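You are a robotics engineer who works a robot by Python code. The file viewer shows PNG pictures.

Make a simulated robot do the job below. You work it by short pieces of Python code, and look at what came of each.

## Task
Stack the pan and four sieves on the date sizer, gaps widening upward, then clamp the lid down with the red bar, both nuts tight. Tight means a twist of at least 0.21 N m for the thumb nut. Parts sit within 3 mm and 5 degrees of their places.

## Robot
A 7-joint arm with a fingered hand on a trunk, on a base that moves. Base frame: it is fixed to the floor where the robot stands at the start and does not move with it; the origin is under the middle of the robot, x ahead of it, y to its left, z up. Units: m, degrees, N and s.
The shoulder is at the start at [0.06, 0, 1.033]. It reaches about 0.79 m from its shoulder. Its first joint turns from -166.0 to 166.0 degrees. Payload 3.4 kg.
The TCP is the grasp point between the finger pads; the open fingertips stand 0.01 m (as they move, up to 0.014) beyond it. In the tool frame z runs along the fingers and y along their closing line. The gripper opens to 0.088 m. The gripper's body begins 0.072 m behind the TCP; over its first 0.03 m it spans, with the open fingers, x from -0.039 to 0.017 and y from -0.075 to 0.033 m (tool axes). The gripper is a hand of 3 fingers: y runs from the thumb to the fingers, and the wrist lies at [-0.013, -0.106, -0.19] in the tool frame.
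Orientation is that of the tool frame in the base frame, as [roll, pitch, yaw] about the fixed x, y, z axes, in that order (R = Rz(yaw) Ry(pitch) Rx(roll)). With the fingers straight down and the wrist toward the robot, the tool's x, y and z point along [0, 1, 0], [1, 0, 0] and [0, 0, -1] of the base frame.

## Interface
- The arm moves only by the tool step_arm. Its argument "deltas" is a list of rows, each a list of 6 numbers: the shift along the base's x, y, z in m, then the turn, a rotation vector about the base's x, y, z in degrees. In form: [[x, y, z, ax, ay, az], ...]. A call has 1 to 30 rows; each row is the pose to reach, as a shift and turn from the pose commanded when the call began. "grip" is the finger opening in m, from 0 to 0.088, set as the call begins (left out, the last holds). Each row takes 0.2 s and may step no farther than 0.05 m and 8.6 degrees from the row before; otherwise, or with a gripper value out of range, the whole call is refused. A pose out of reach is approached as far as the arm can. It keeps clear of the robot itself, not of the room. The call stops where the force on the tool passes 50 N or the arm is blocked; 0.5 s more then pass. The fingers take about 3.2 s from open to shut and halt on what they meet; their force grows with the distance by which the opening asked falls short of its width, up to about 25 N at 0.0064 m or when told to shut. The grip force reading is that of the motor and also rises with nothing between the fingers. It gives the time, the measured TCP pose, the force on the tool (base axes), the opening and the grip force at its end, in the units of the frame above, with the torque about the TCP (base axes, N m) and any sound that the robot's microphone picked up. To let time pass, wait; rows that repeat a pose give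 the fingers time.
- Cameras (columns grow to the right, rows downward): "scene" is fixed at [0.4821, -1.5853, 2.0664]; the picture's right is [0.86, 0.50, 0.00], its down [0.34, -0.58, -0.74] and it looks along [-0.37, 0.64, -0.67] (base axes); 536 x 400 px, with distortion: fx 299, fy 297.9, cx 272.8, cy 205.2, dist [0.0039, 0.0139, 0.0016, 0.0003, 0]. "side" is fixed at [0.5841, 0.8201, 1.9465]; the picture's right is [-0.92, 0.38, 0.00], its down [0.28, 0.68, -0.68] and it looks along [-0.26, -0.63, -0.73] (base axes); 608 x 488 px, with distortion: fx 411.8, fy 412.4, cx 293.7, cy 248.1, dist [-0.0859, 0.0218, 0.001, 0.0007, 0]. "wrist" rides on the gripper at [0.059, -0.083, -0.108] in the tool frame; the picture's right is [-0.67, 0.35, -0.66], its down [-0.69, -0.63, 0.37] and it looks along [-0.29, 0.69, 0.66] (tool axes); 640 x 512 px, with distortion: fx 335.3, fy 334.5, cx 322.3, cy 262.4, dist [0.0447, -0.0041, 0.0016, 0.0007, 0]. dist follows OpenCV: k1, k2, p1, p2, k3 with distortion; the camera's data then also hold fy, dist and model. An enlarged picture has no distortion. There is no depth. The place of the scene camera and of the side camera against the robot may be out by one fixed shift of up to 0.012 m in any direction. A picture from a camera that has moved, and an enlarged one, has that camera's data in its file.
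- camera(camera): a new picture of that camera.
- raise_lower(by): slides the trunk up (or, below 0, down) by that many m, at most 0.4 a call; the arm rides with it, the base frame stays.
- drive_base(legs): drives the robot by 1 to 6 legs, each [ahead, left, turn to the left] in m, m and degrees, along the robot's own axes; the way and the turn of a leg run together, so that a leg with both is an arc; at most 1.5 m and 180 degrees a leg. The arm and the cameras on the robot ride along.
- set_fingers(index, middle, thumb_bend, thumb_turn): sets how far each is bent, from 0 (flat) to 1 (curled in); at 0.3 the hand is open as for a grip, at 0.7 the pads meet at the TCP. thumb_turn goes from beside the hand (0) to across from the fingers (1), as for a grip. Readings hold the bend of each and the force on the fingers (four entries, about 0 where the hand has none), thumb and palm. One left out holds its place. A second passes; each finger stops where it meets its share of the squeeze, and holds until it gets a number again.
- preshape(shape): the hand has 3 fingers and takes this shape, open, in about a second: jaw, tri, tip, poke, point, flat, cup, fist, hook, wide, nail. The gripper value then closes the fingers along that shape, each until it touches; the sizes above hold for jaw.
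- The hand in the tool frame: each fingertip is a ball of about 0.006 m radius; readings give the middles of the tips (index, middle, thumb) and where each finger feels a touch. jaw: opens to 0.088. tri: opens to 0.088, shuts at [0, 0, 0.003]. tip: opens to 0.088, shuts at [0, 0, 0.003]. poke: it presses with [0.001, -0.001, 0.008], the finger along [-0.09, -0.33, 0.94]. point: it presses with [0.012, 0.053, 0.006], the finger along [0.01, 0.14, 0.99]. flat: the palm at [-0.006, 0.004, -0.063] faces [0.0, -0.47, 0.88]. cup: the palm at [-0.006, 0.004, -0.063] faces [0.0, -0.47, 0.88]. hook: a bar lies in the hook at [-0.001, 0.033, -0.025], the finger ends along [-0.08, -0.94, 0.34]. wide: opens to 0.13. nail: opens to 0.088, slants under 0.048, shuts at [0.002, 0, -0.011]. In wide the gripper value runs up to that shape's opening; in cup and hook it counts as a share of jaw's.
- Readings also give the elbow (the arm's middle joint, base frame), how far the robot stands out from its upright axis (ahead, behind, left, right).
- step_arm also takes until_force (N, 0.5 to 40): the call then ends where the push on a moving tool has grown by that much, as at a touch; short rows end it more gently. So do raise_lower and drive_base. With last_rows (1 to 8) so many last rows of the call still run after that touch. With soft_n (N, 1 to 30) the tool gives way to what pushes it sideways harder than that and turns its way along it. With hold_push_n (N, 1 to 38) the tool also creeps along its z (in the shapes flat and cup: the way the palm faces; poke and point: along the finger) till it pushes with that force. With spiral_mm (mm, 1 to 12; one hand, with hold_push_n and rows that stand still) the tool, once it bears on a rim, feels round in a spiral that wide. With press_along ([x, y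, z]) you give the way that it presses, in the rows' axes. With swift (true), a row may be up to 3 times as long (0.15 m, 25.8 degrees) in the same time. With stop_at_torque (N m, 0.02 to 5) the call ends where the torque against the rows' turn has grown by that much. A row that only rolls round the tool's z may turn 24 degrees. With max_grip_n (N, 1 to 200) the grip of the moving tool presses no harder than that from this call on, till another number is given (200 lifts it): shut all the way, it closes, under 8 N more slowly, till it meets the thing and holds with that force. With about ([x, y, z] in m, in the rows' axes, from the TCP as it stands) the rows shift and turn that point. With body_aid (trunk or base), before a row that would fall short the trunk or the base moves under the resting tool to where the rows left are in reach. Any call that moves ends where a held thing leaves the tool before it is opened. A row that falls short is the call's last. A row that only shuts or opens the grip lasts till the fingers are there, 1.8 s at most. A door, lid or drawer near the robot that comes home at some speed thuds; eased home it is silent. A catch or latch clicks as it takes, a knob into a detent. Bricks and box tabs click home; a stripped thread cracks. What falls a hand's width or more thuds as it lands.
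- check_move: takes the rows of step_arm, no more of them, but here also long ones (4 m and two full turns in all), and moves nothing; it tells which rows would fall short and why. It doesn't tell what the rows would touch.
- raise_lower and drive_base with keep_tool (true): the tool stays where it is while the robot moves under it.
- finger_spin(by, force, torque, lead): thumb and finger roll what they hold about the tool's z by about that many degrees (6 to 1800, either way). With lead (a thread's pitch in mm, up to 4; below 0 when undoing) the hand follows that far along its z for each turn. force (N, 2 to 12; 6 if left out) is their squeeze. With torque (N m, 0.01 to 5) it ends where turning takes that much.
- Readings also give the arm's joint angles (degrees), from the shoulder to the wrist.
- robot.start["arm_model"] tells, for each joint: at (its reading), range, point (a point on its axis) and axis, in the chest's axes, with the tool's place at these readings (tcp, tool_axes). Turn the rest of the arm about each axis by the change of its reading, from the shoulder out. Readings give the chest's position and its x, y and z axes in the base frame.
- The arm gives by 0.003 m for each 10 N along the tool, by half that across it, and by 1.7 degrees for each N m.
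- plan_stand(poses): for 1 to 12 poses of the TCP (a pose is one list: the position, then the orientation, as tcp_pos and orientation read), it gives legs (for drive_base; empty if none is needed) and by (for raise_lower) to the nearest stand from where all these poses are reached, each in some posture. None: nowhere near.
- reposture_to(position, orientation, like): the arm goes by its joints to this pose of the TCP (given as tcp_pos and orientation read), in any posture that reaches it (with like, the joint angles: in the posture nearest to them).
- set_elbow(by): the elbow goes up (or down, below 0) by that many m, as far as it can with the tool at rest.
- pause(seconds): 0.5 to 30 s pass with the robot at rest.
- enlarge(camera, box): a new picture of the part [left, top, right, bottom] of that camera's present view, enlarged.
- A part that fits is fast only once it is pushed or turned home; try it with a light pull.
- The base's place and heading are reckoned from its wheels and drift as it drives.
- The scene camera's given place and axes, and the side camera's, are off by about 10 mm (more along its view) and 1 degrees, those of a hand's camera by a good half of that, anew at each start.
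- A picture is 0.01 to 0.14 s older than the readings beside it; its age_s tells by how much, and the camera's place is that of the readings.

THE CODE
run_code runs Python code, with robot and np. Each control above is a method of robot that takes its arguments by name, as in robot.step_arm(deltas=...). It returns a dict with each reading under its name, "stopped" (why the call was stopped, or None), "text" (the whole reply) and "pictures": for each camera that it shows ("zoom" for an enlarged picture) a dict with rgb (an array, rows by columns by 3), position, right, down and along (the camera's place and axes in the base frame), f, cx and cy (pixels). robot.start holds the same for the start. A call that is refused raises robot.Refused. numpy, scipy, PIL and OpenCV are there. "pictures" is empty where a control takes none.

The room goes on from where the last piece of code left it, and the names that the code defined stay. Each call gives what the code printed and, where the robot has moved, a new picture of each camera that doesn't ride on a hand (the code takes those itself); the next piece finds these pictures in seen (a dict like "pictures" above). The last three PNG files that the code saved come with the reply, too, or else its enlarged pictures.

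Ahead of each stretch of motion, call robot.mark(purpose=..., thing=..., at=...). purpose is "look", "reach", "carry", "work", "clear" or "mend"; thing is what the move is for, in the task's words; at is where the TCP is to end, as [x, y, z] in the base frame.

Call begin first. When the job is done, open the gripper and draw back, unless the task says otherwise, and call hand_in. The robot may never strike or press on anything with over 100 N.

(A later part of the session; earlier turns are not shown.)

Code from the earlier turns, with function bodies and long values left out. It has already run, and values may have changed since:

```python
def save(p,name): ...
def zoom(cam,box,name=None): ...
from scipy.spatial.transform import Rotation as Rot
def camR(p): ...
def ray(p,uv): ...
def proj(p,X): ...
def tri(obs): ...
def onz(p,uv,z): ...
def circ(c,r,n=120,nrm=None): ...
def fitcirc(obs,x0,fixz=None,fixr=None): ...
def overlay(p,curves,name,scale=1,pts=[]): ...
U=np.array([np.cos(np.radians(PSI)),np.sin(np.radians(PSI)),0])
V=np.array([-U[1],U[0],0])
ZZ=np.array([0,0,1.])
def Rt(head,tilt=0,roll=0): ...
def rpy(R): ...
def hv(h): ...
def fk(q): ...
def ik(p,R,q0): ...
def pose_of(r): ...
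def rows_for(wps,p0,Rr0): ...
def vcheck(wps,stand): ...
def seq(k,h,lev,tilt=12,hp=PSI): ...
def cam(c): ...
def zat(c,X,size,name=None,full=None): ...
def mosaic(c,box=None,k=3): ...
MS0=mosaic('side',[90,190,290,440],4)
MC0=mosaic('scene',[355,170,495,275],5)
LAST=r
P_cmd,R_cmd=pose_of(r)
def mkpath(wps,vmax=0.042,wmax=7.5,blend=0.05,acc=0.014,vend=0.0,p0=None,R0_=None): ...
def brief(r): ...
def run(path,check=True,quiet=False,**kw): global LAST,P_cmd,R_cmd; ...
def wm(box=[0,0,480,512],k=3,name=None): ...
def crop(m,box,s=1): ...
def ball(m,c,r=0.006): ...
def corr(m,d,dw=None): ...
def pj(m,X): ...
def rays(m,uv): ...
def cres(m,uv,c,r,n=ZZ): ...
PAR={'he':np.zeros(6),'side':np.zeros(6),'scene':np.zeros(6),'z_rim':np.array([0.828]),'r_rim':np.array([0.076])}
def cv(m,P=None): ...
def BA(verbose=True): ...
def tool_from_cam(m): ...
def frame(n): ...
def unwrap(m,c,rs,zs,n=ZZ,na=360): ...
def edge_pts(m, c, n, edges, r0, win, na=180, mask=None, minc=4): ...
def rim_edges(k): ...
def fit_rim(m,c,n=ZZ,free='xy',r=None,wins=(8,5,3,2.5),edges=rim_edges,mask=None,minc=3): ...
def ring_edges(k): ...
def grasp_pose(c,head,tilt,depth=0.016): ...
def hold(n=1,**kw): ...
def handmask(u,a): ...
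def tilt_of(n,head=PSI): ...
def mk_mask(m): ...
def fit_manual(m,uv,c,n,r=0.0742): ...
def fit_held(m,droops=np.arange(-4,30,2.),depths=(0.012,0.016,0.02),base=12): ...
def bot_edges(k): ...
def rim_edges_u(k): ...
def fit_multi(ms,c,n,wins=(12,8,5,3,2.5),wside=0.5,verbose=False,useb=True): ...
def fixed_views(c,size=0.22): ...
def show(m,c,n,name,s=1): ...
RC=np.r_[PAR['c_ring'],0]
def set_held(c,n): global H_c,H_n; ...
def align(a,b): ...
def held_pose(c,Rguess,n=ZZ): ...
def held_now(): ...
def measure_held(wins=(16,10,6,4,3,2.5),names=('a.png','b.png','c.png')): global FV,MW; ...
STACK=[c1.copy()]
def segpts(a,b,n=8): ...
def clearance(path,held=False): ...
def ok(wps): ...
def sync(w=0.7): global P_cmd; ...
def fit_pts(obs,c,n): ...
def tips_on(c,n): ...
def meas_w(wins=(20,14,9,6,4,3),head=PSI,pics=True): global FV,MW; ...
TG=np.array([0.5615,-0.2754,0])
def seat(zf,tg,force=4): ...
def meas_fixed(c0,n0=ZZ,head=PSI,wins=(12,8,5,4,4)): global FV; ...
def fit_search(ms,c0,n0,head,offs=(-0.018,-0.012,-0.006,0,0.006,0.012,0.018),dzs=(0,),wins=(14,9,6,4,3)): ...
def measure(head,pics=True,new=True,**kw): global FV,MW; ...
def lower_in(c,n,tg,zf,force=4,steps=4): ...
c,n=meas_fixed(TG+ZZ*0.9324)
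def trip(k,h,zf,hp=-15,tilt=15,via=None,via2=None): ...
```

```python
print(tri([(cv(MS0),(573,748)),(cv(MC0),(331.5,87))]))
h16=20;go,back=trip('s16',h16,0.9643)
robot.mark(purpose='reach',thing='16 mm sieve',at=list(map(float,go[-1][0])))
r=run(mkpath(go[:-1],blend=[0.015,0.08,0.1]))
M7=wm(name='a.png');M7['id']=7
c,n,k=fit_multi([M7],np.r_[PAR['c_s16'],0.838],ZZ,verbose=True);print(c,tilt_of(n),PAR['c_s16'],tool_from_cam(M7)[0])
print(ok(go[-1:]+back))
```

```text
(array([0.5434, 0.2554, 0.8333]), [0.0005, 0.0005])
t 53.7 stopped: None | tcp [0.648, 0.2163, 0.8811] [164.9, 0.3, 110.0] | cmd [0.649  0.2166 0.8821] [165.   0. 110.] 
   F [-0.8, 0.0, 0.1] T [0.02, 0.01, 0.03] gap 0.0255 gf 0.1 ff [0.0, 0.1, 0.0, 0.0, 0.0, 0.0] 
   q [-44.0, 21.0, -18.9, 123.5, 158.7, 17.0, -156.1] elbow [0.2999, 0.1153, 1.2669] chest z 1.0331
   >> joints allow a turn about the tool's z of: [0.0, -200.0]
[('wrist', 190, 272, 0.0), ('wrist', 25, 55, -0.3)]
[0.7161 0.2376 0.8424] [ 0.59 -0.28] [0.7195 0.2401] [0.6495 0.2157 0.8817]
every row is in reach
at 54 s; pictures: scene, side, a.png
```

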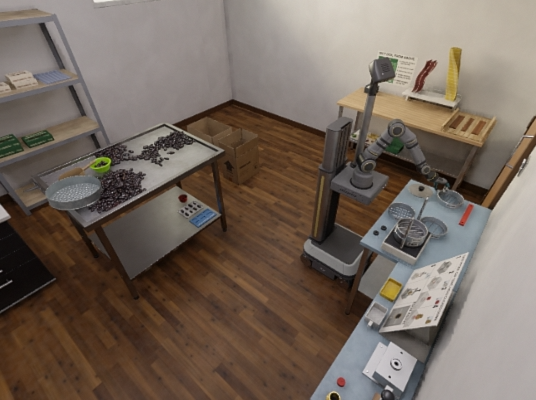

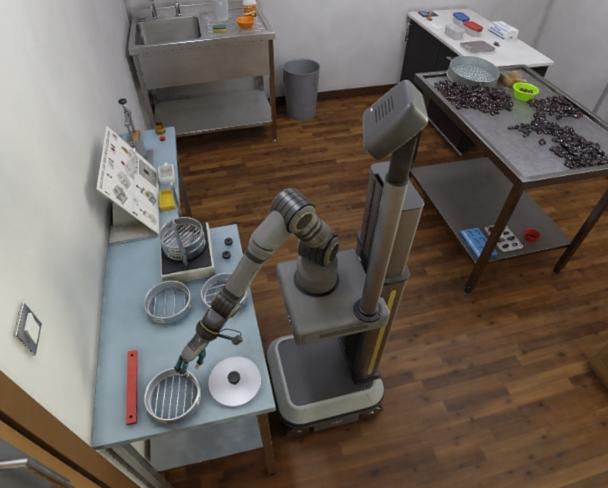

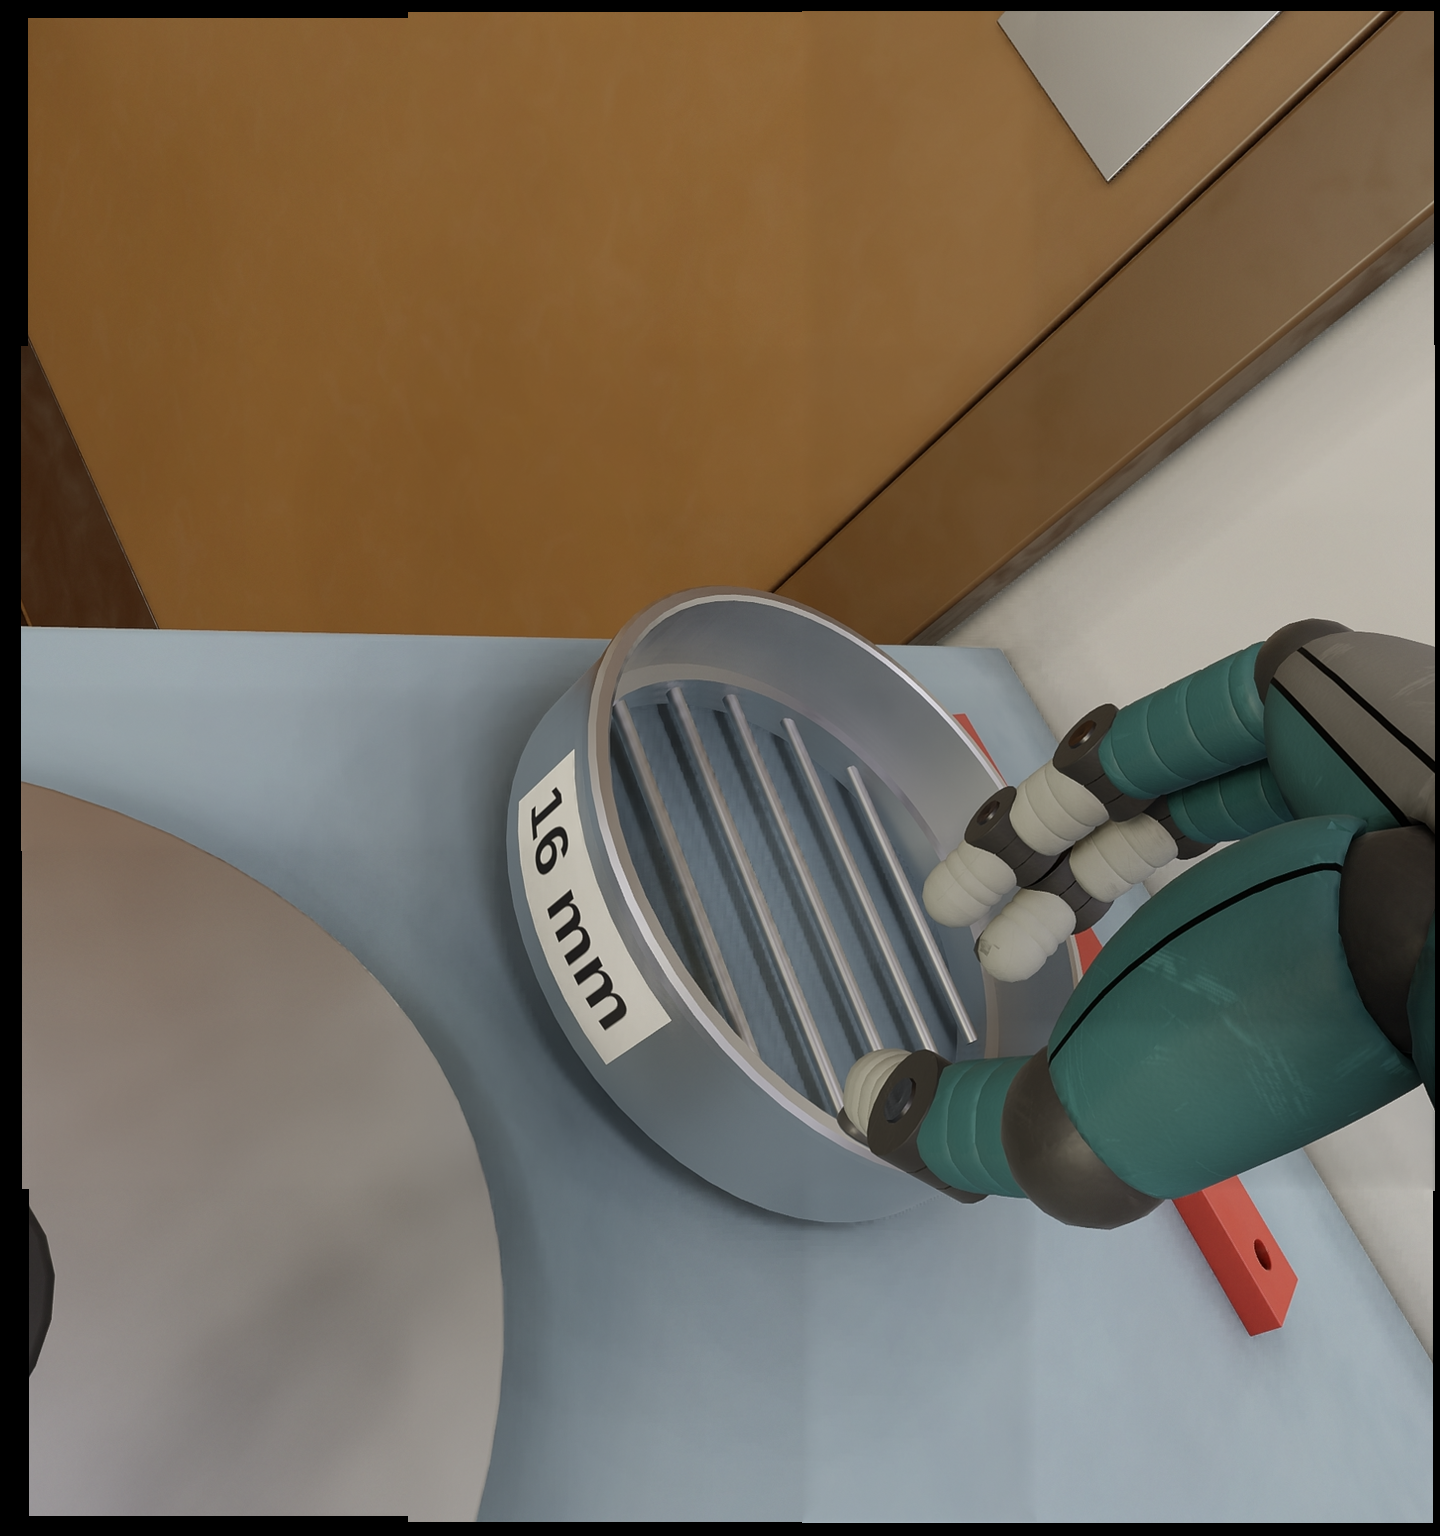

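```python
g,Rg=go[-1]
for tl in (22,28,34):
  for ro in (-4,4):
    hp=-15
    bk=[(g,Rg),(g+ZZ*0.06,Rt(h16,tl,ro)),(np.array([0.60,0.06,1.10]),Rt((h16+hp)/2,tl,ro)),(np.array([0.53,-0.14,1.15]),Rt(hp,tl,ro)),(RC+ZZ*1.125-hv(hp)*0.074,Rt(hp,tl,ro)),(RC+ZZ*0.95-hv(hp)*0.074,Rt(hp,tl,ro))]
    print(tl,ro,ok(bk)[:150])
```

```text
22 -4 every row is in reach
22 4 every row is in reach
28 -4 every row is in reach
28 4 every row is in reach
34 -4 would fall short: row 2 (row 2: joint 5 at its end (1 is at the shoulder); short by 0.014 m and 5.0 degrees; another posture of the arm reaches the la
34 4 would fall short: row 2, 3, 4, 5, 6 (row 2: joint 5 at its end (1 is at the shoulder); short by 0.003 m and 1.0 degrees; another posture of the arm re
at 54 s; pictures: scene, side
```

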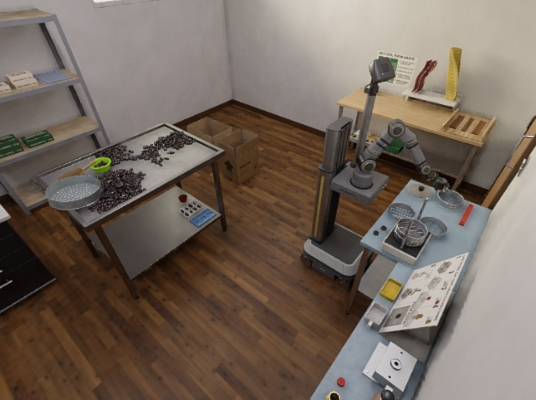

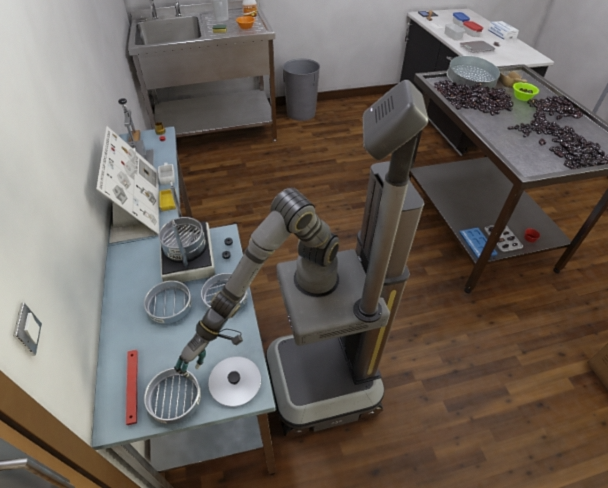

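```python
h16=27
def pick(k,h,name,zf,tilt=15,depth=0.019):
    g,Rg=grasp_pose(PAR['c_'+k],h,tilt,depth)
    r=run(mkpath([(g+ZZ*0.035,Rg),(g,Rg)],blend=0.01))
    assert not r['stopped']
    r=hold(1,grip=0.0)
    assert r['finger forces'][4]>15
    set_held(np.r_[PAR['c_'+k],0.838],ZZ)
    c,n=measure(h,pics=False,offs=(-0.006,0,0.006))
    robot.mark(purpose='carry',thing=name,at=[0.49,-0.257,zf-0.012])
    r=run(mkpath([(P_cmd+ZZ*0.065,R_cmd)],acc=0.008))
    piv=P_cmd;Rd=Rot.from_rotvec(hv(h+90)*np.radians(12)).as_matrix();c0,n0=held_now();set_held(piv+Rd@(c0-piv),Rd@n0)
    return measure(h,dzs=(-0.008,0,0.008))
sync()
c,n=pick('s16',h16,'16 mm sieve',0.9643)
```

```text
t 55.6 stopped: None | tcp [0.6505, 0.2081, 0.8237] [164.9, 0.1, 117.0] | cmd [0.6524 0.2082 0.8221] [165.   0. 117.] 
   F [-0.3, 1.0, -0.3] T [0.0, 0.02, -0.01] gap 0.0255 gf 0.1 ff [0.1, 0.0, 0.0, 0.0, 0.0, 0.1] 
   q [-41.5, 32.9, -21.0, 121.4, 145.9, 30.6, -148.3] elbow [0.3398, 0.1369, 1.2328] chest z 1.0328
   >> joints allow a turn about the tool's z of: [350.0, -190.0]
t 57.7 stopped: None | tcp [0.6503, 0.2093, 0.8217] [165.1, 0.0, 117.0] | cmd [0.6524 0.2082 0.8221] [165.   0. 117.] 
   F [-0.9, 0.3, 0.7] T [0.01, 0.04, -0.03] gap 0.0005 gf 25.0 ff [17.6, 5.3, 0.0, 0.1, 22.6, 0.1] 
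   q [-41.6, 32.9, -21.1, 121.6, 146.2, 30.6, -148.4] elbow [0.3398, 0.1369, 1.2328] chest z 1.0328
   >> mean force: [0.21, 0.07, 0.21] | touch: [[0.0048, 0.0018, 0.0027], [-0.0086, 0.0014, 0.0002], [0.0, -0.0021, 0.0015]] | joints allow a turn about the tool's z of: [350.0, -190.0]
[('wrist', 201, 263, 0.1), ('wrist', 37, 55, 0.3), ('side', 213, 213, -0.1), ('scene', 324, 324, 0.1)]
fixed [0.717  0.2394 0.8376] [-0.03 -0.01] all [0.7171 0.2384 0.8383] [-0.54 -0.1 ] pred [0.7195 0.2401 0.838 ] yaw in hand -1.9
  tips (r,z) mm [[68.4, -18.2], [67.8, -15.6], [78.2, -18.6]]
  touch (r,z) mm [[71.5, -17.5], [72.3, -15.2], [75.2, -17.3]]
t 59.3 stopped: None | tcp [0.6517, 0.2084, 0.8876] [165.3, 0.1, 117.1] | cmd [0.6524 0.2082 0.8871] [165.   0. 117.] 
   F [-0.2, 0.0, -3.2] T [-0.09, 0.12, 0.02] gap 0.0004 gf 24.7 ff [18.0, 7.9, 0.0, 0.0, 25.6, 0.0] 
   q [-38.6, 20.5, -18.0, 122.1, 131.3, 20.2, -137.2] elbow [0.3031, 0.1044, 1.2656] chest z 1.0328
   >> touch: [[0.004, 0.0004, 0.0023], [-0.0097, 0.005, 0.002], [-0.0002, -0.0021, 0.0032]] | joints allow a turn about the tool's z of: [350.0, -190.0]
[('wrist', 199, 284, 0.0), ('wrist', 30, 40, -0.6), ('side', 267, 267, -0.0), ('scene', 322, 322, 0.3)]
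fixed [0.7132 0.2532 0.8919] [8.39 1.36] all [0.7127 0.2529 0.8924] [7.63 0.91] pred [0.721  0.2409 0.8872] yaw in hand 9.7
  tips (r,z) mm [[67.4, -16.4], [65.5, -15.3], [77.7, -18.0]]
  touch (r,z) mm [[71.7, -17.3], [70.2, -15.5], [74.1, -19.2]]
at 59 s; pictures: scene, side, a.png, b.png, c.png
```

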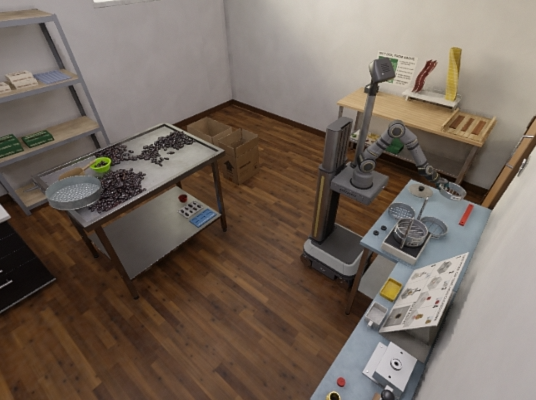

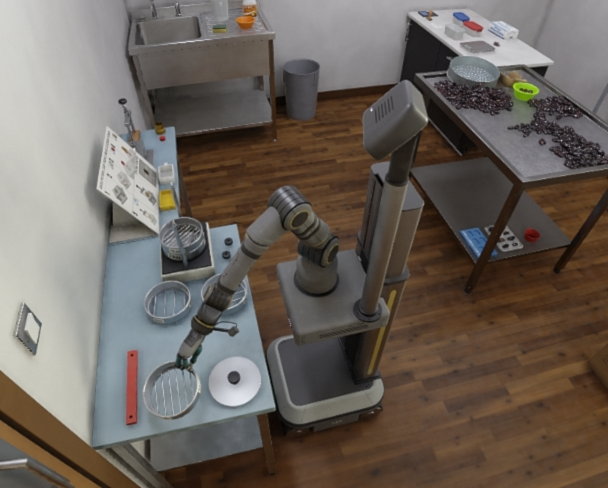

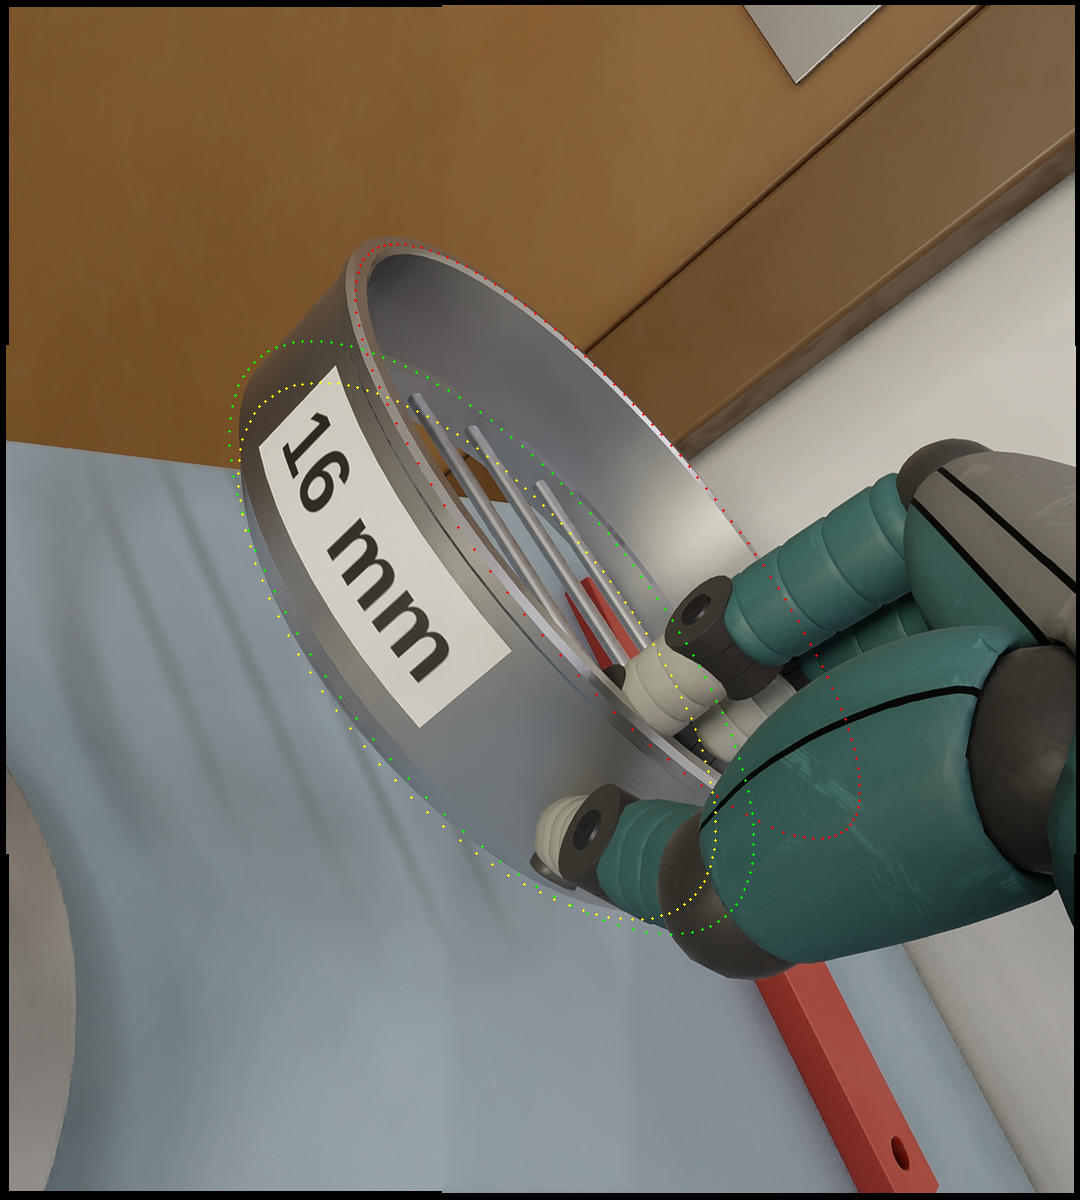

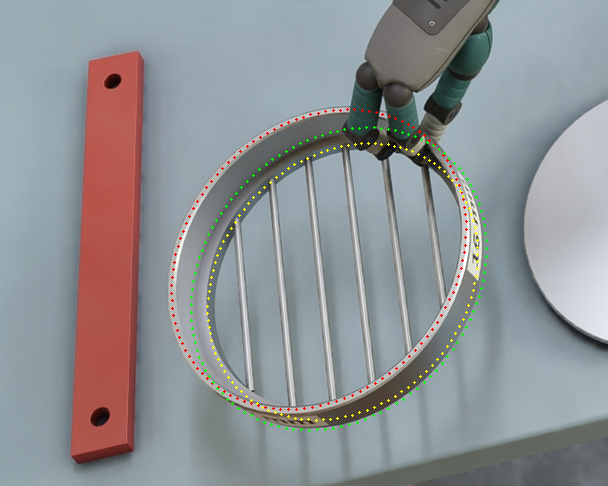

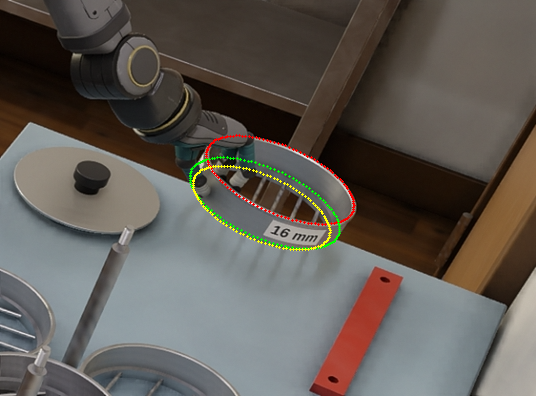

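```python
set_held(c,n)
hp=-15
wps=[held_pose([0.68,0.12,1.11],Rt(8,23)),held_pose(RC+ZZ*1.155+V*0.13+U*0.03,Rt(hp+4,23)),held_pose(RC+ZZ*1.135,Rt(hp,23))]
path=mkpath(wps,vmax=0.036,wmax=6,acc=0.008,blend=0.1);cl=clearance(path,True).min(0);print(cl,len(path));assert cl.min()>0.015
r=run(path)
c,n=measure(hp)
```

```text
[0.0406 0.0153] 22
t 64.6 stopped: None | tcp [0.4864, -0.2718, 1.1195] [157.2, -1.1, 75.0] | cmd [ 0.4875 -0.2692  1.1194] [157.   -1.1  75. ] 
   F [0.1, 1.2, -1.8] T [0.08, 0.18, 0.0] gap 0.0011 gf 24.9 ff [18.3, 5.8, 0.1, 0.0, 24.3, 0.0] 
   q [5.7, -8.8, -48.2, 109.7, 54.4, 45.8, -78.2] elbow [0.1708, 0.0329, 1.2923] chest z 1.0324
   >> touch: [[0.0049, 0.0025, 0.0025], [-0.0089, 0.0019, 0.0004], [0.0023, -0.0025, 0.003]] | joints allow a turn about the tool's z of: [180.0, -100.0]
[('wrist', 41, 60, 0.1), ('wrist', 26, 37, -0.2), ('side', 272, 272, -0.0), ('scene', 309, 309, 0.0)]
fixed [ 0.5544 -0.2957  1.1369] [-1.07 -1.46] all [ 0.5537 -0.2979  1.1369] [-2.22 -2.9 ] pred [ 0.5611 -0.2763  1.135 ] yaw in hand -8.0
  tips (r,z) mm [[68.1, -16.5], [67.3, -13.3], [77.6, -16.2]]
  touch (r,z) mm [[70.8, -16.0], [70.8, -13.8], [74.8, -18.2]]
at 65 s; pictures: scene, side, a.png, b.png, c.png
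```

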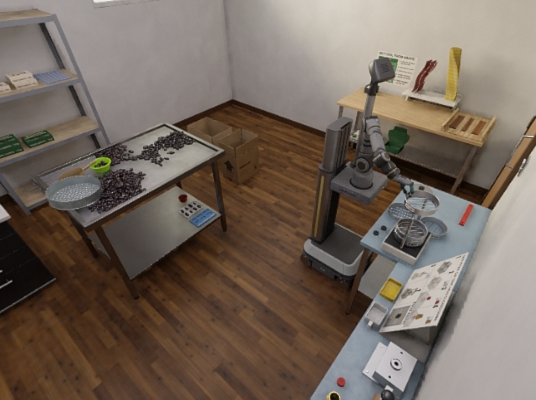

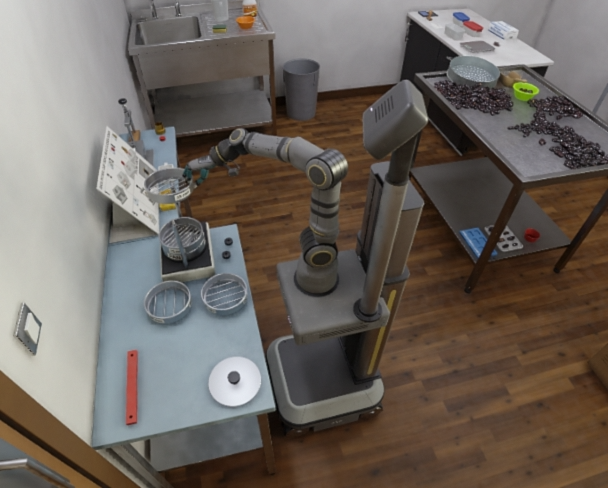

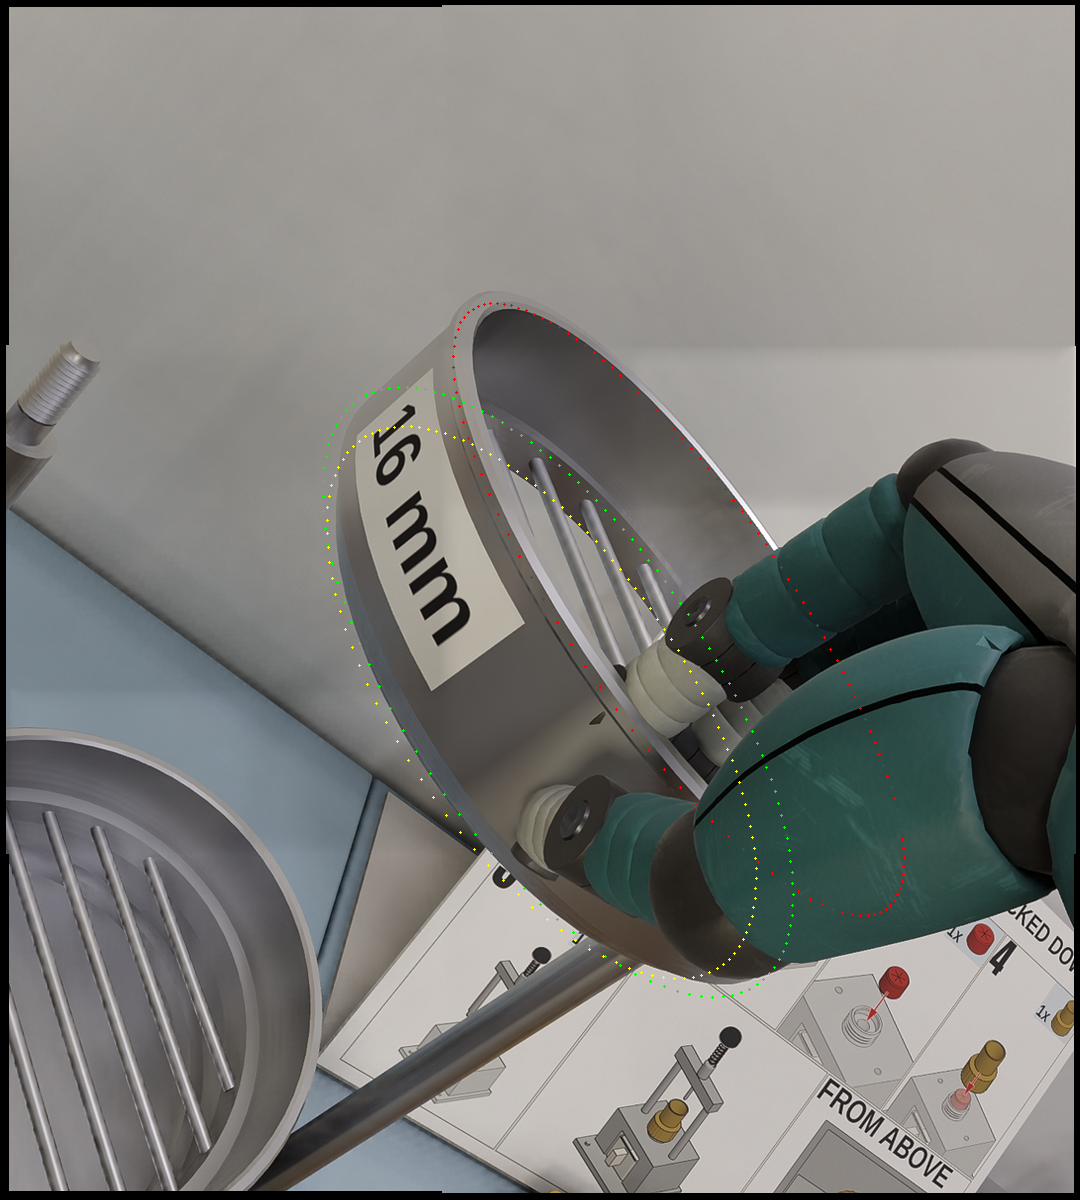

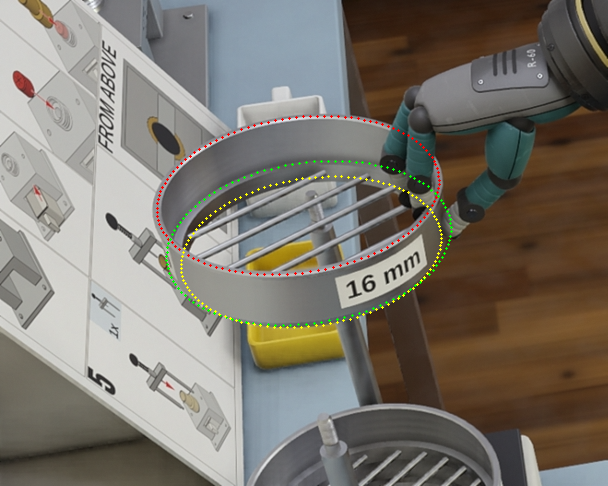

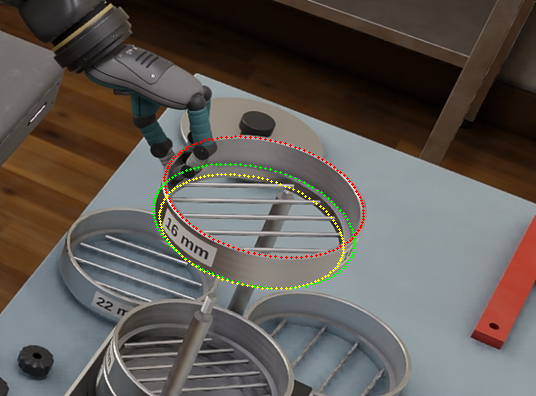

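```python
for i in range(4):
    FV=fixed_views(c-ZZ*0.02,0.24);c1,n1,k=fit_multi(FV,c,n,wins=(14,9,6,4,3));print(c1,tilt_of(n1,hp),k,FV[0]['age_s'])
MW=wm([120,60,480,460]);print(tool_from_cam(MW)[0])
c2,n2,k=fit_multi([MW],c1,n1,wins=(20,14,9,6,4,3),verbose=True);print(c2,tilt_of(n2,hp))
show(MW,c1,n1,'a.png');print(LAST['fingertips'])
```

```text
[ 0.5537 -0.298   1.1372] [-2.05 -3.1 ] 564 0.026
[ 0.5537 -0.298   1.1372] [-2.06 -3.09] 564 0.026
[ 0.5538 -0.298   1.1371] [-2.05 -3.08] 566 0.026
[ 0.5537 -0.298   1.1372] [-2.06 -3.1 ] 565 0.026
[ 0.4864 -0.2702  1.1201]
[('wrist', 241, 267, -0.0), ('wrist', 27, 39, -0.1)]
[ 0.5436 -0.2959  1.1417] [-1.47 -3.3 ]
[[0.0047, 0.0048, 0.0039], [-0.0089, 0.0054, 0.0011], [0.002, -0.0045, 0.0002]]
at 65 s; pictures: a.png
```

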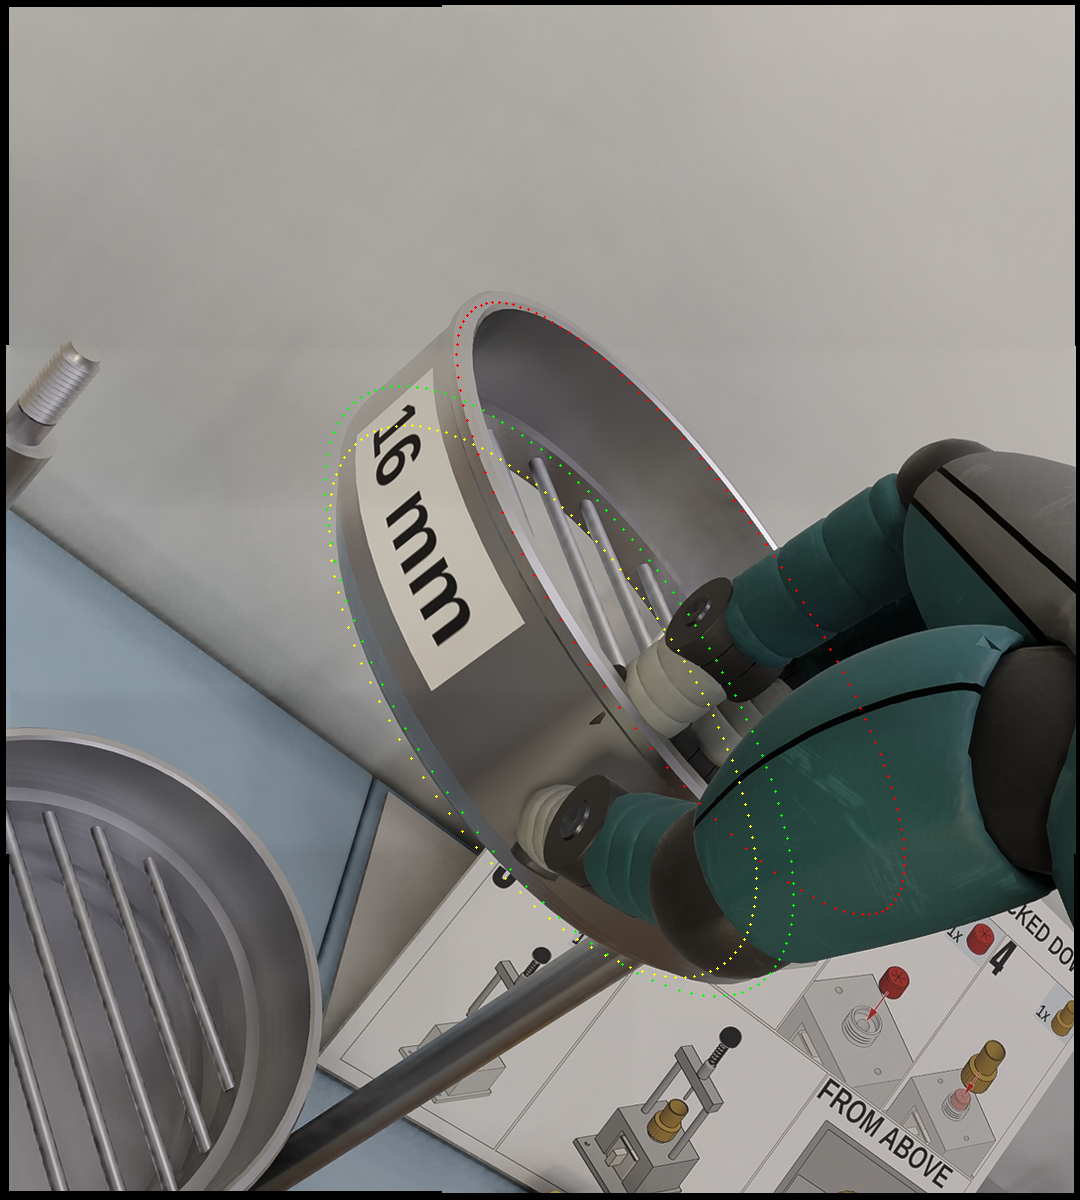

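```python
def fit_search(ms,c0,n0,head,offs=(-0.018,-0.012,-0.006,0,0.006,0.012,0.018),dzs=(0,),wins=(14,9,6,4)):
    fx=[m for m in ms if m['cam']!='wrist']
    res=[fit_multi(fx,c0+hv(head+90)*o+ZZ*dz,n0,wins=wins) for o in offs for dz in dzs]
    c,n,k=max(res,key=lambda x:x[2]);c,n,k=fit_multi(fx,c,n,wins=(14,14,9,6,4,4));return c,n
set_held(c1,n1)
TG=np.array([0.5614,-0.2757,0]);zf=0.9643
r=run(mkpath([held_pose(TG+ZZ*1.125-V*0.002,R_cmd),held_pose(TG+ZZ*(zf+0.012),R_cmd)],vmax=0.028,acc=0.007,blend=0.012))
c,n=measure(hp)
```

```text
t 67.0 stopped: None | tcp [0.4934, -0.2474, 0.9613] [159.0, 1.9, 75.0] | cmd [ 0.4944 -0.2476  0.9605] [159.1   2.   75. ] 
   F [0.4, -0.2, -2.5] T [0.04, 0.15, 0.0] gap 0.0012 gf 25.7 ff [18.5, 6.5, 0.1, 0.0, 25.0, 0.1] 
   q [0.3, 6.0, -54.4, 130.1, 94.5, 41.9, -123.3] elbow [0.2359, 0.0166, 1.2927] chest z 1.0324
   >> touch: [[0.0043, 0.0021, 0.0033], [-0.0078, 0.0028, 0.0017], [0.0015, -0.0022, 0.0025]] | joints allow a turn about the tool's z of: [30.0, -190.0]
[('wrist', 91, 112, 0.0), ('wrist', 20, 51, -0.9), ('side', 298, 298, -0.0), ('scene', 319, 319, 0.1)]
fixed [ 0.5658 -0.2677  0.976 ] [0.63 0.41] all [ 0.5658 -0.2678  0.9763] [0.52 0.27] pred [ 0.5614 -0.2757  0.9763] yaw in hand -1.2
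  tips (r,z) mm [[69.0, -16.5], [68.4, -13.8], [78.7, -17.2]]
  touch (r,z) mm [[71.7, -16.9], [71.7, -14.9], [75.8, -17.7]]
at 67 s; pictures: scene, side, a.png, b.png, c.png
```

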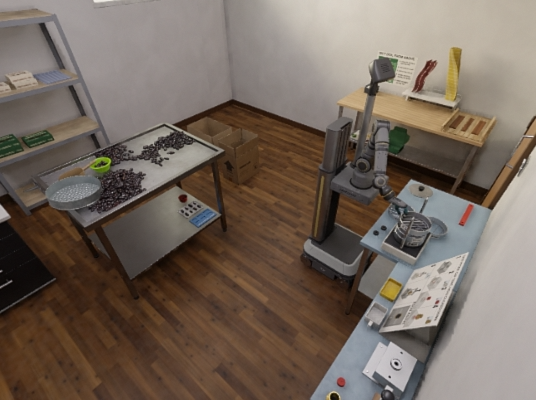

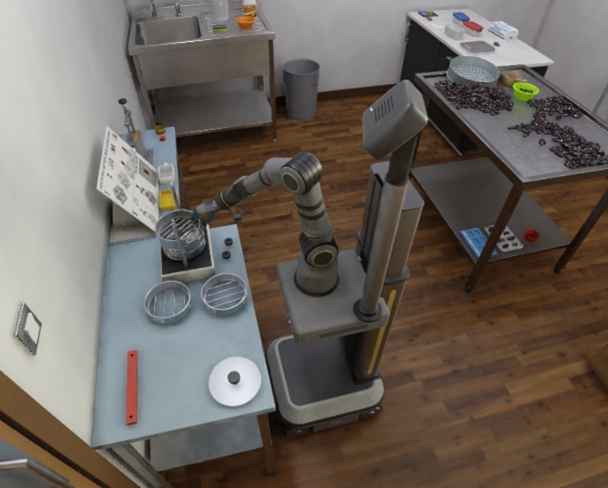

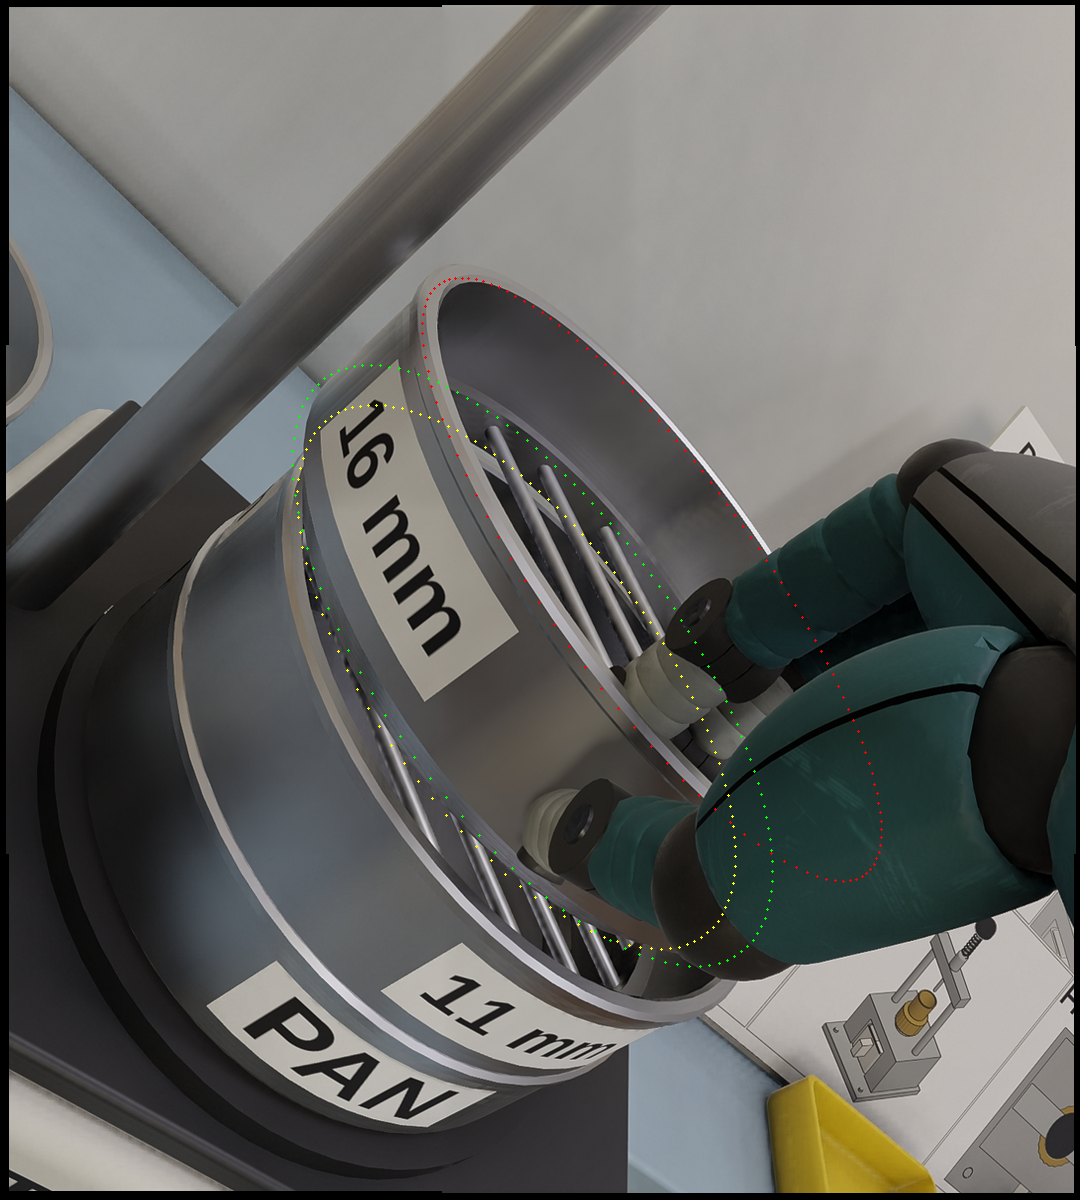

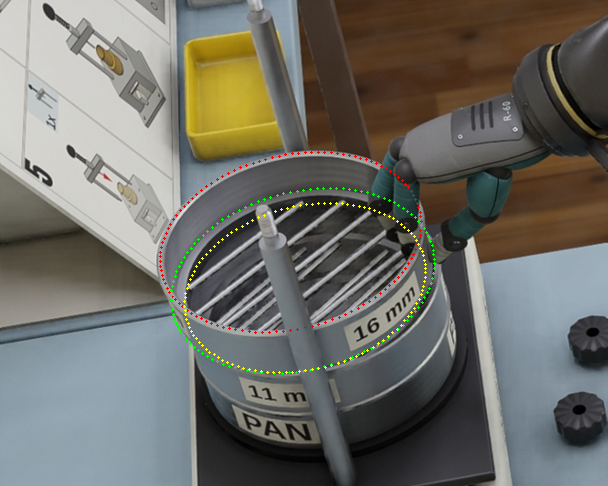

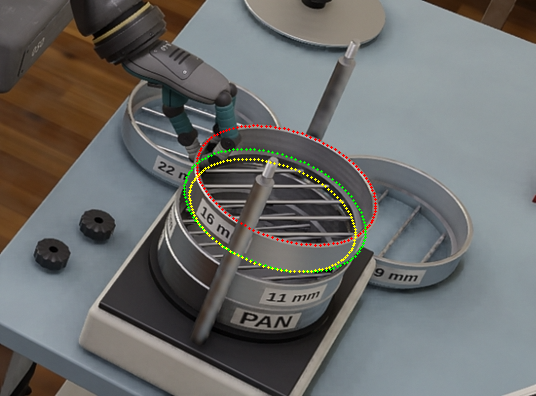

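```python
def centre_and_seat(c,n,zf,hp,tries=3):
    below=STACK[-1];tg=np.r_[below[:2]*0.6+RC[:2]*0.4,0]
    for i in range(tries+1):
        set_held(c,n);f=c-n*0.038;e=np.linalg.norm(f[:2]-tg[:2]);print('foot error mm',((f-tg)[:2]*1000).round(1),'foot over rim mm',round((f[2]-below[2])*1000,1))
        if e<0.003: break
        if i==tries: return c,n
        r=run(mkpath([held_pose(tg+ZZ*(zf+0.009),R_cmd)],acc=0.005),check=False,quiet=True)
        c,n=measure(hp,offs=(-0.012,-0.006,0,0.006,0.012))
    r=lower_in(c,n,tg,zf)
    return measure(hp,offs=(-0.012,-0.006,0,0.006,0.012))
c,n=centre_and_seat(c,n,zf,hp)
```

```text
foot error mm [3.6 7.6] foot over rim mm 5.9
[('wrist', 265, 327, -0.0), ('wrist', 51, 65, 0.6), ('side', 248, 248, 0.1), ('scene', 286, 286, 0.2)]
fixed [ 0.5618 -0.2749  0.973 ] [0.31 0.4 ] all [ 0.5627 -0.2747  0.974 ] [0.25 0.39] pred [ 0.5617 -0.2755  0.9733] yaw in hand -0.5
  tips (r,z) mm [[69.8, -19.2], [68.6, -16.1], [78.9, -19.5]]
  touch (r,z) mm [[72.5, -18.1], [72.1, -15.5], [75.9, -20.0]]
foot error mm [0.3 0.4] foot over rim mm 3.2
t 69.2 stopped: None | tcp [0.4892, -0.2556, 0.9486] [158.1, 1.5, 75.0] | cmd [ 0.4901 -0.2558  0.9464] [158.2   1.2  75. ] 
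   F [-0.1, 0.9, 0.9] T [0.05, 0.2, 0.05] gap 0.0012 gf 24.9 ff [18.8, 6.7, 0.0, 0.0, 24.7, 0.0] 
   q [3.3, 11.4, -54.3, 129.7, 99.4, 47.8, -127.2] elbow [0.2552, 0.01, 1.2837] chest z 1.0325
   >> touch: [[0.0043, 0.0018, 0.0034], [-0.0081, 0.0025, 0.0011], [0.0001, -0.002, 0.0038]] | joints allow a turn about the tool's z of: [30.0, -180.0]
[('wrist', 256, 324, 0.1), ('wrist', 77, 77, 0.0), ('side', 217, 217, -0.4), ('scene', 321, 321, -0.0)]
fixed [ 0.561  -0.2754  0.965 ] [-0.48  0.03] all [ 0.5609 -0.2763  0.9656] [-0.51  0.15] pred [ 0.5617 -0.2755  0.9633] yaw in hand -1.4
  tips (r,z) mm [[69.8, -19.1], [69.1, -16.2], [79.4, -19.5]]
  touch (r,z) mm [[72.5, -19.4], [73.0, -16.7], [75.8, -21.1]]
at 69 s; pictures: scene, side, a.png, b.png, c.png
```

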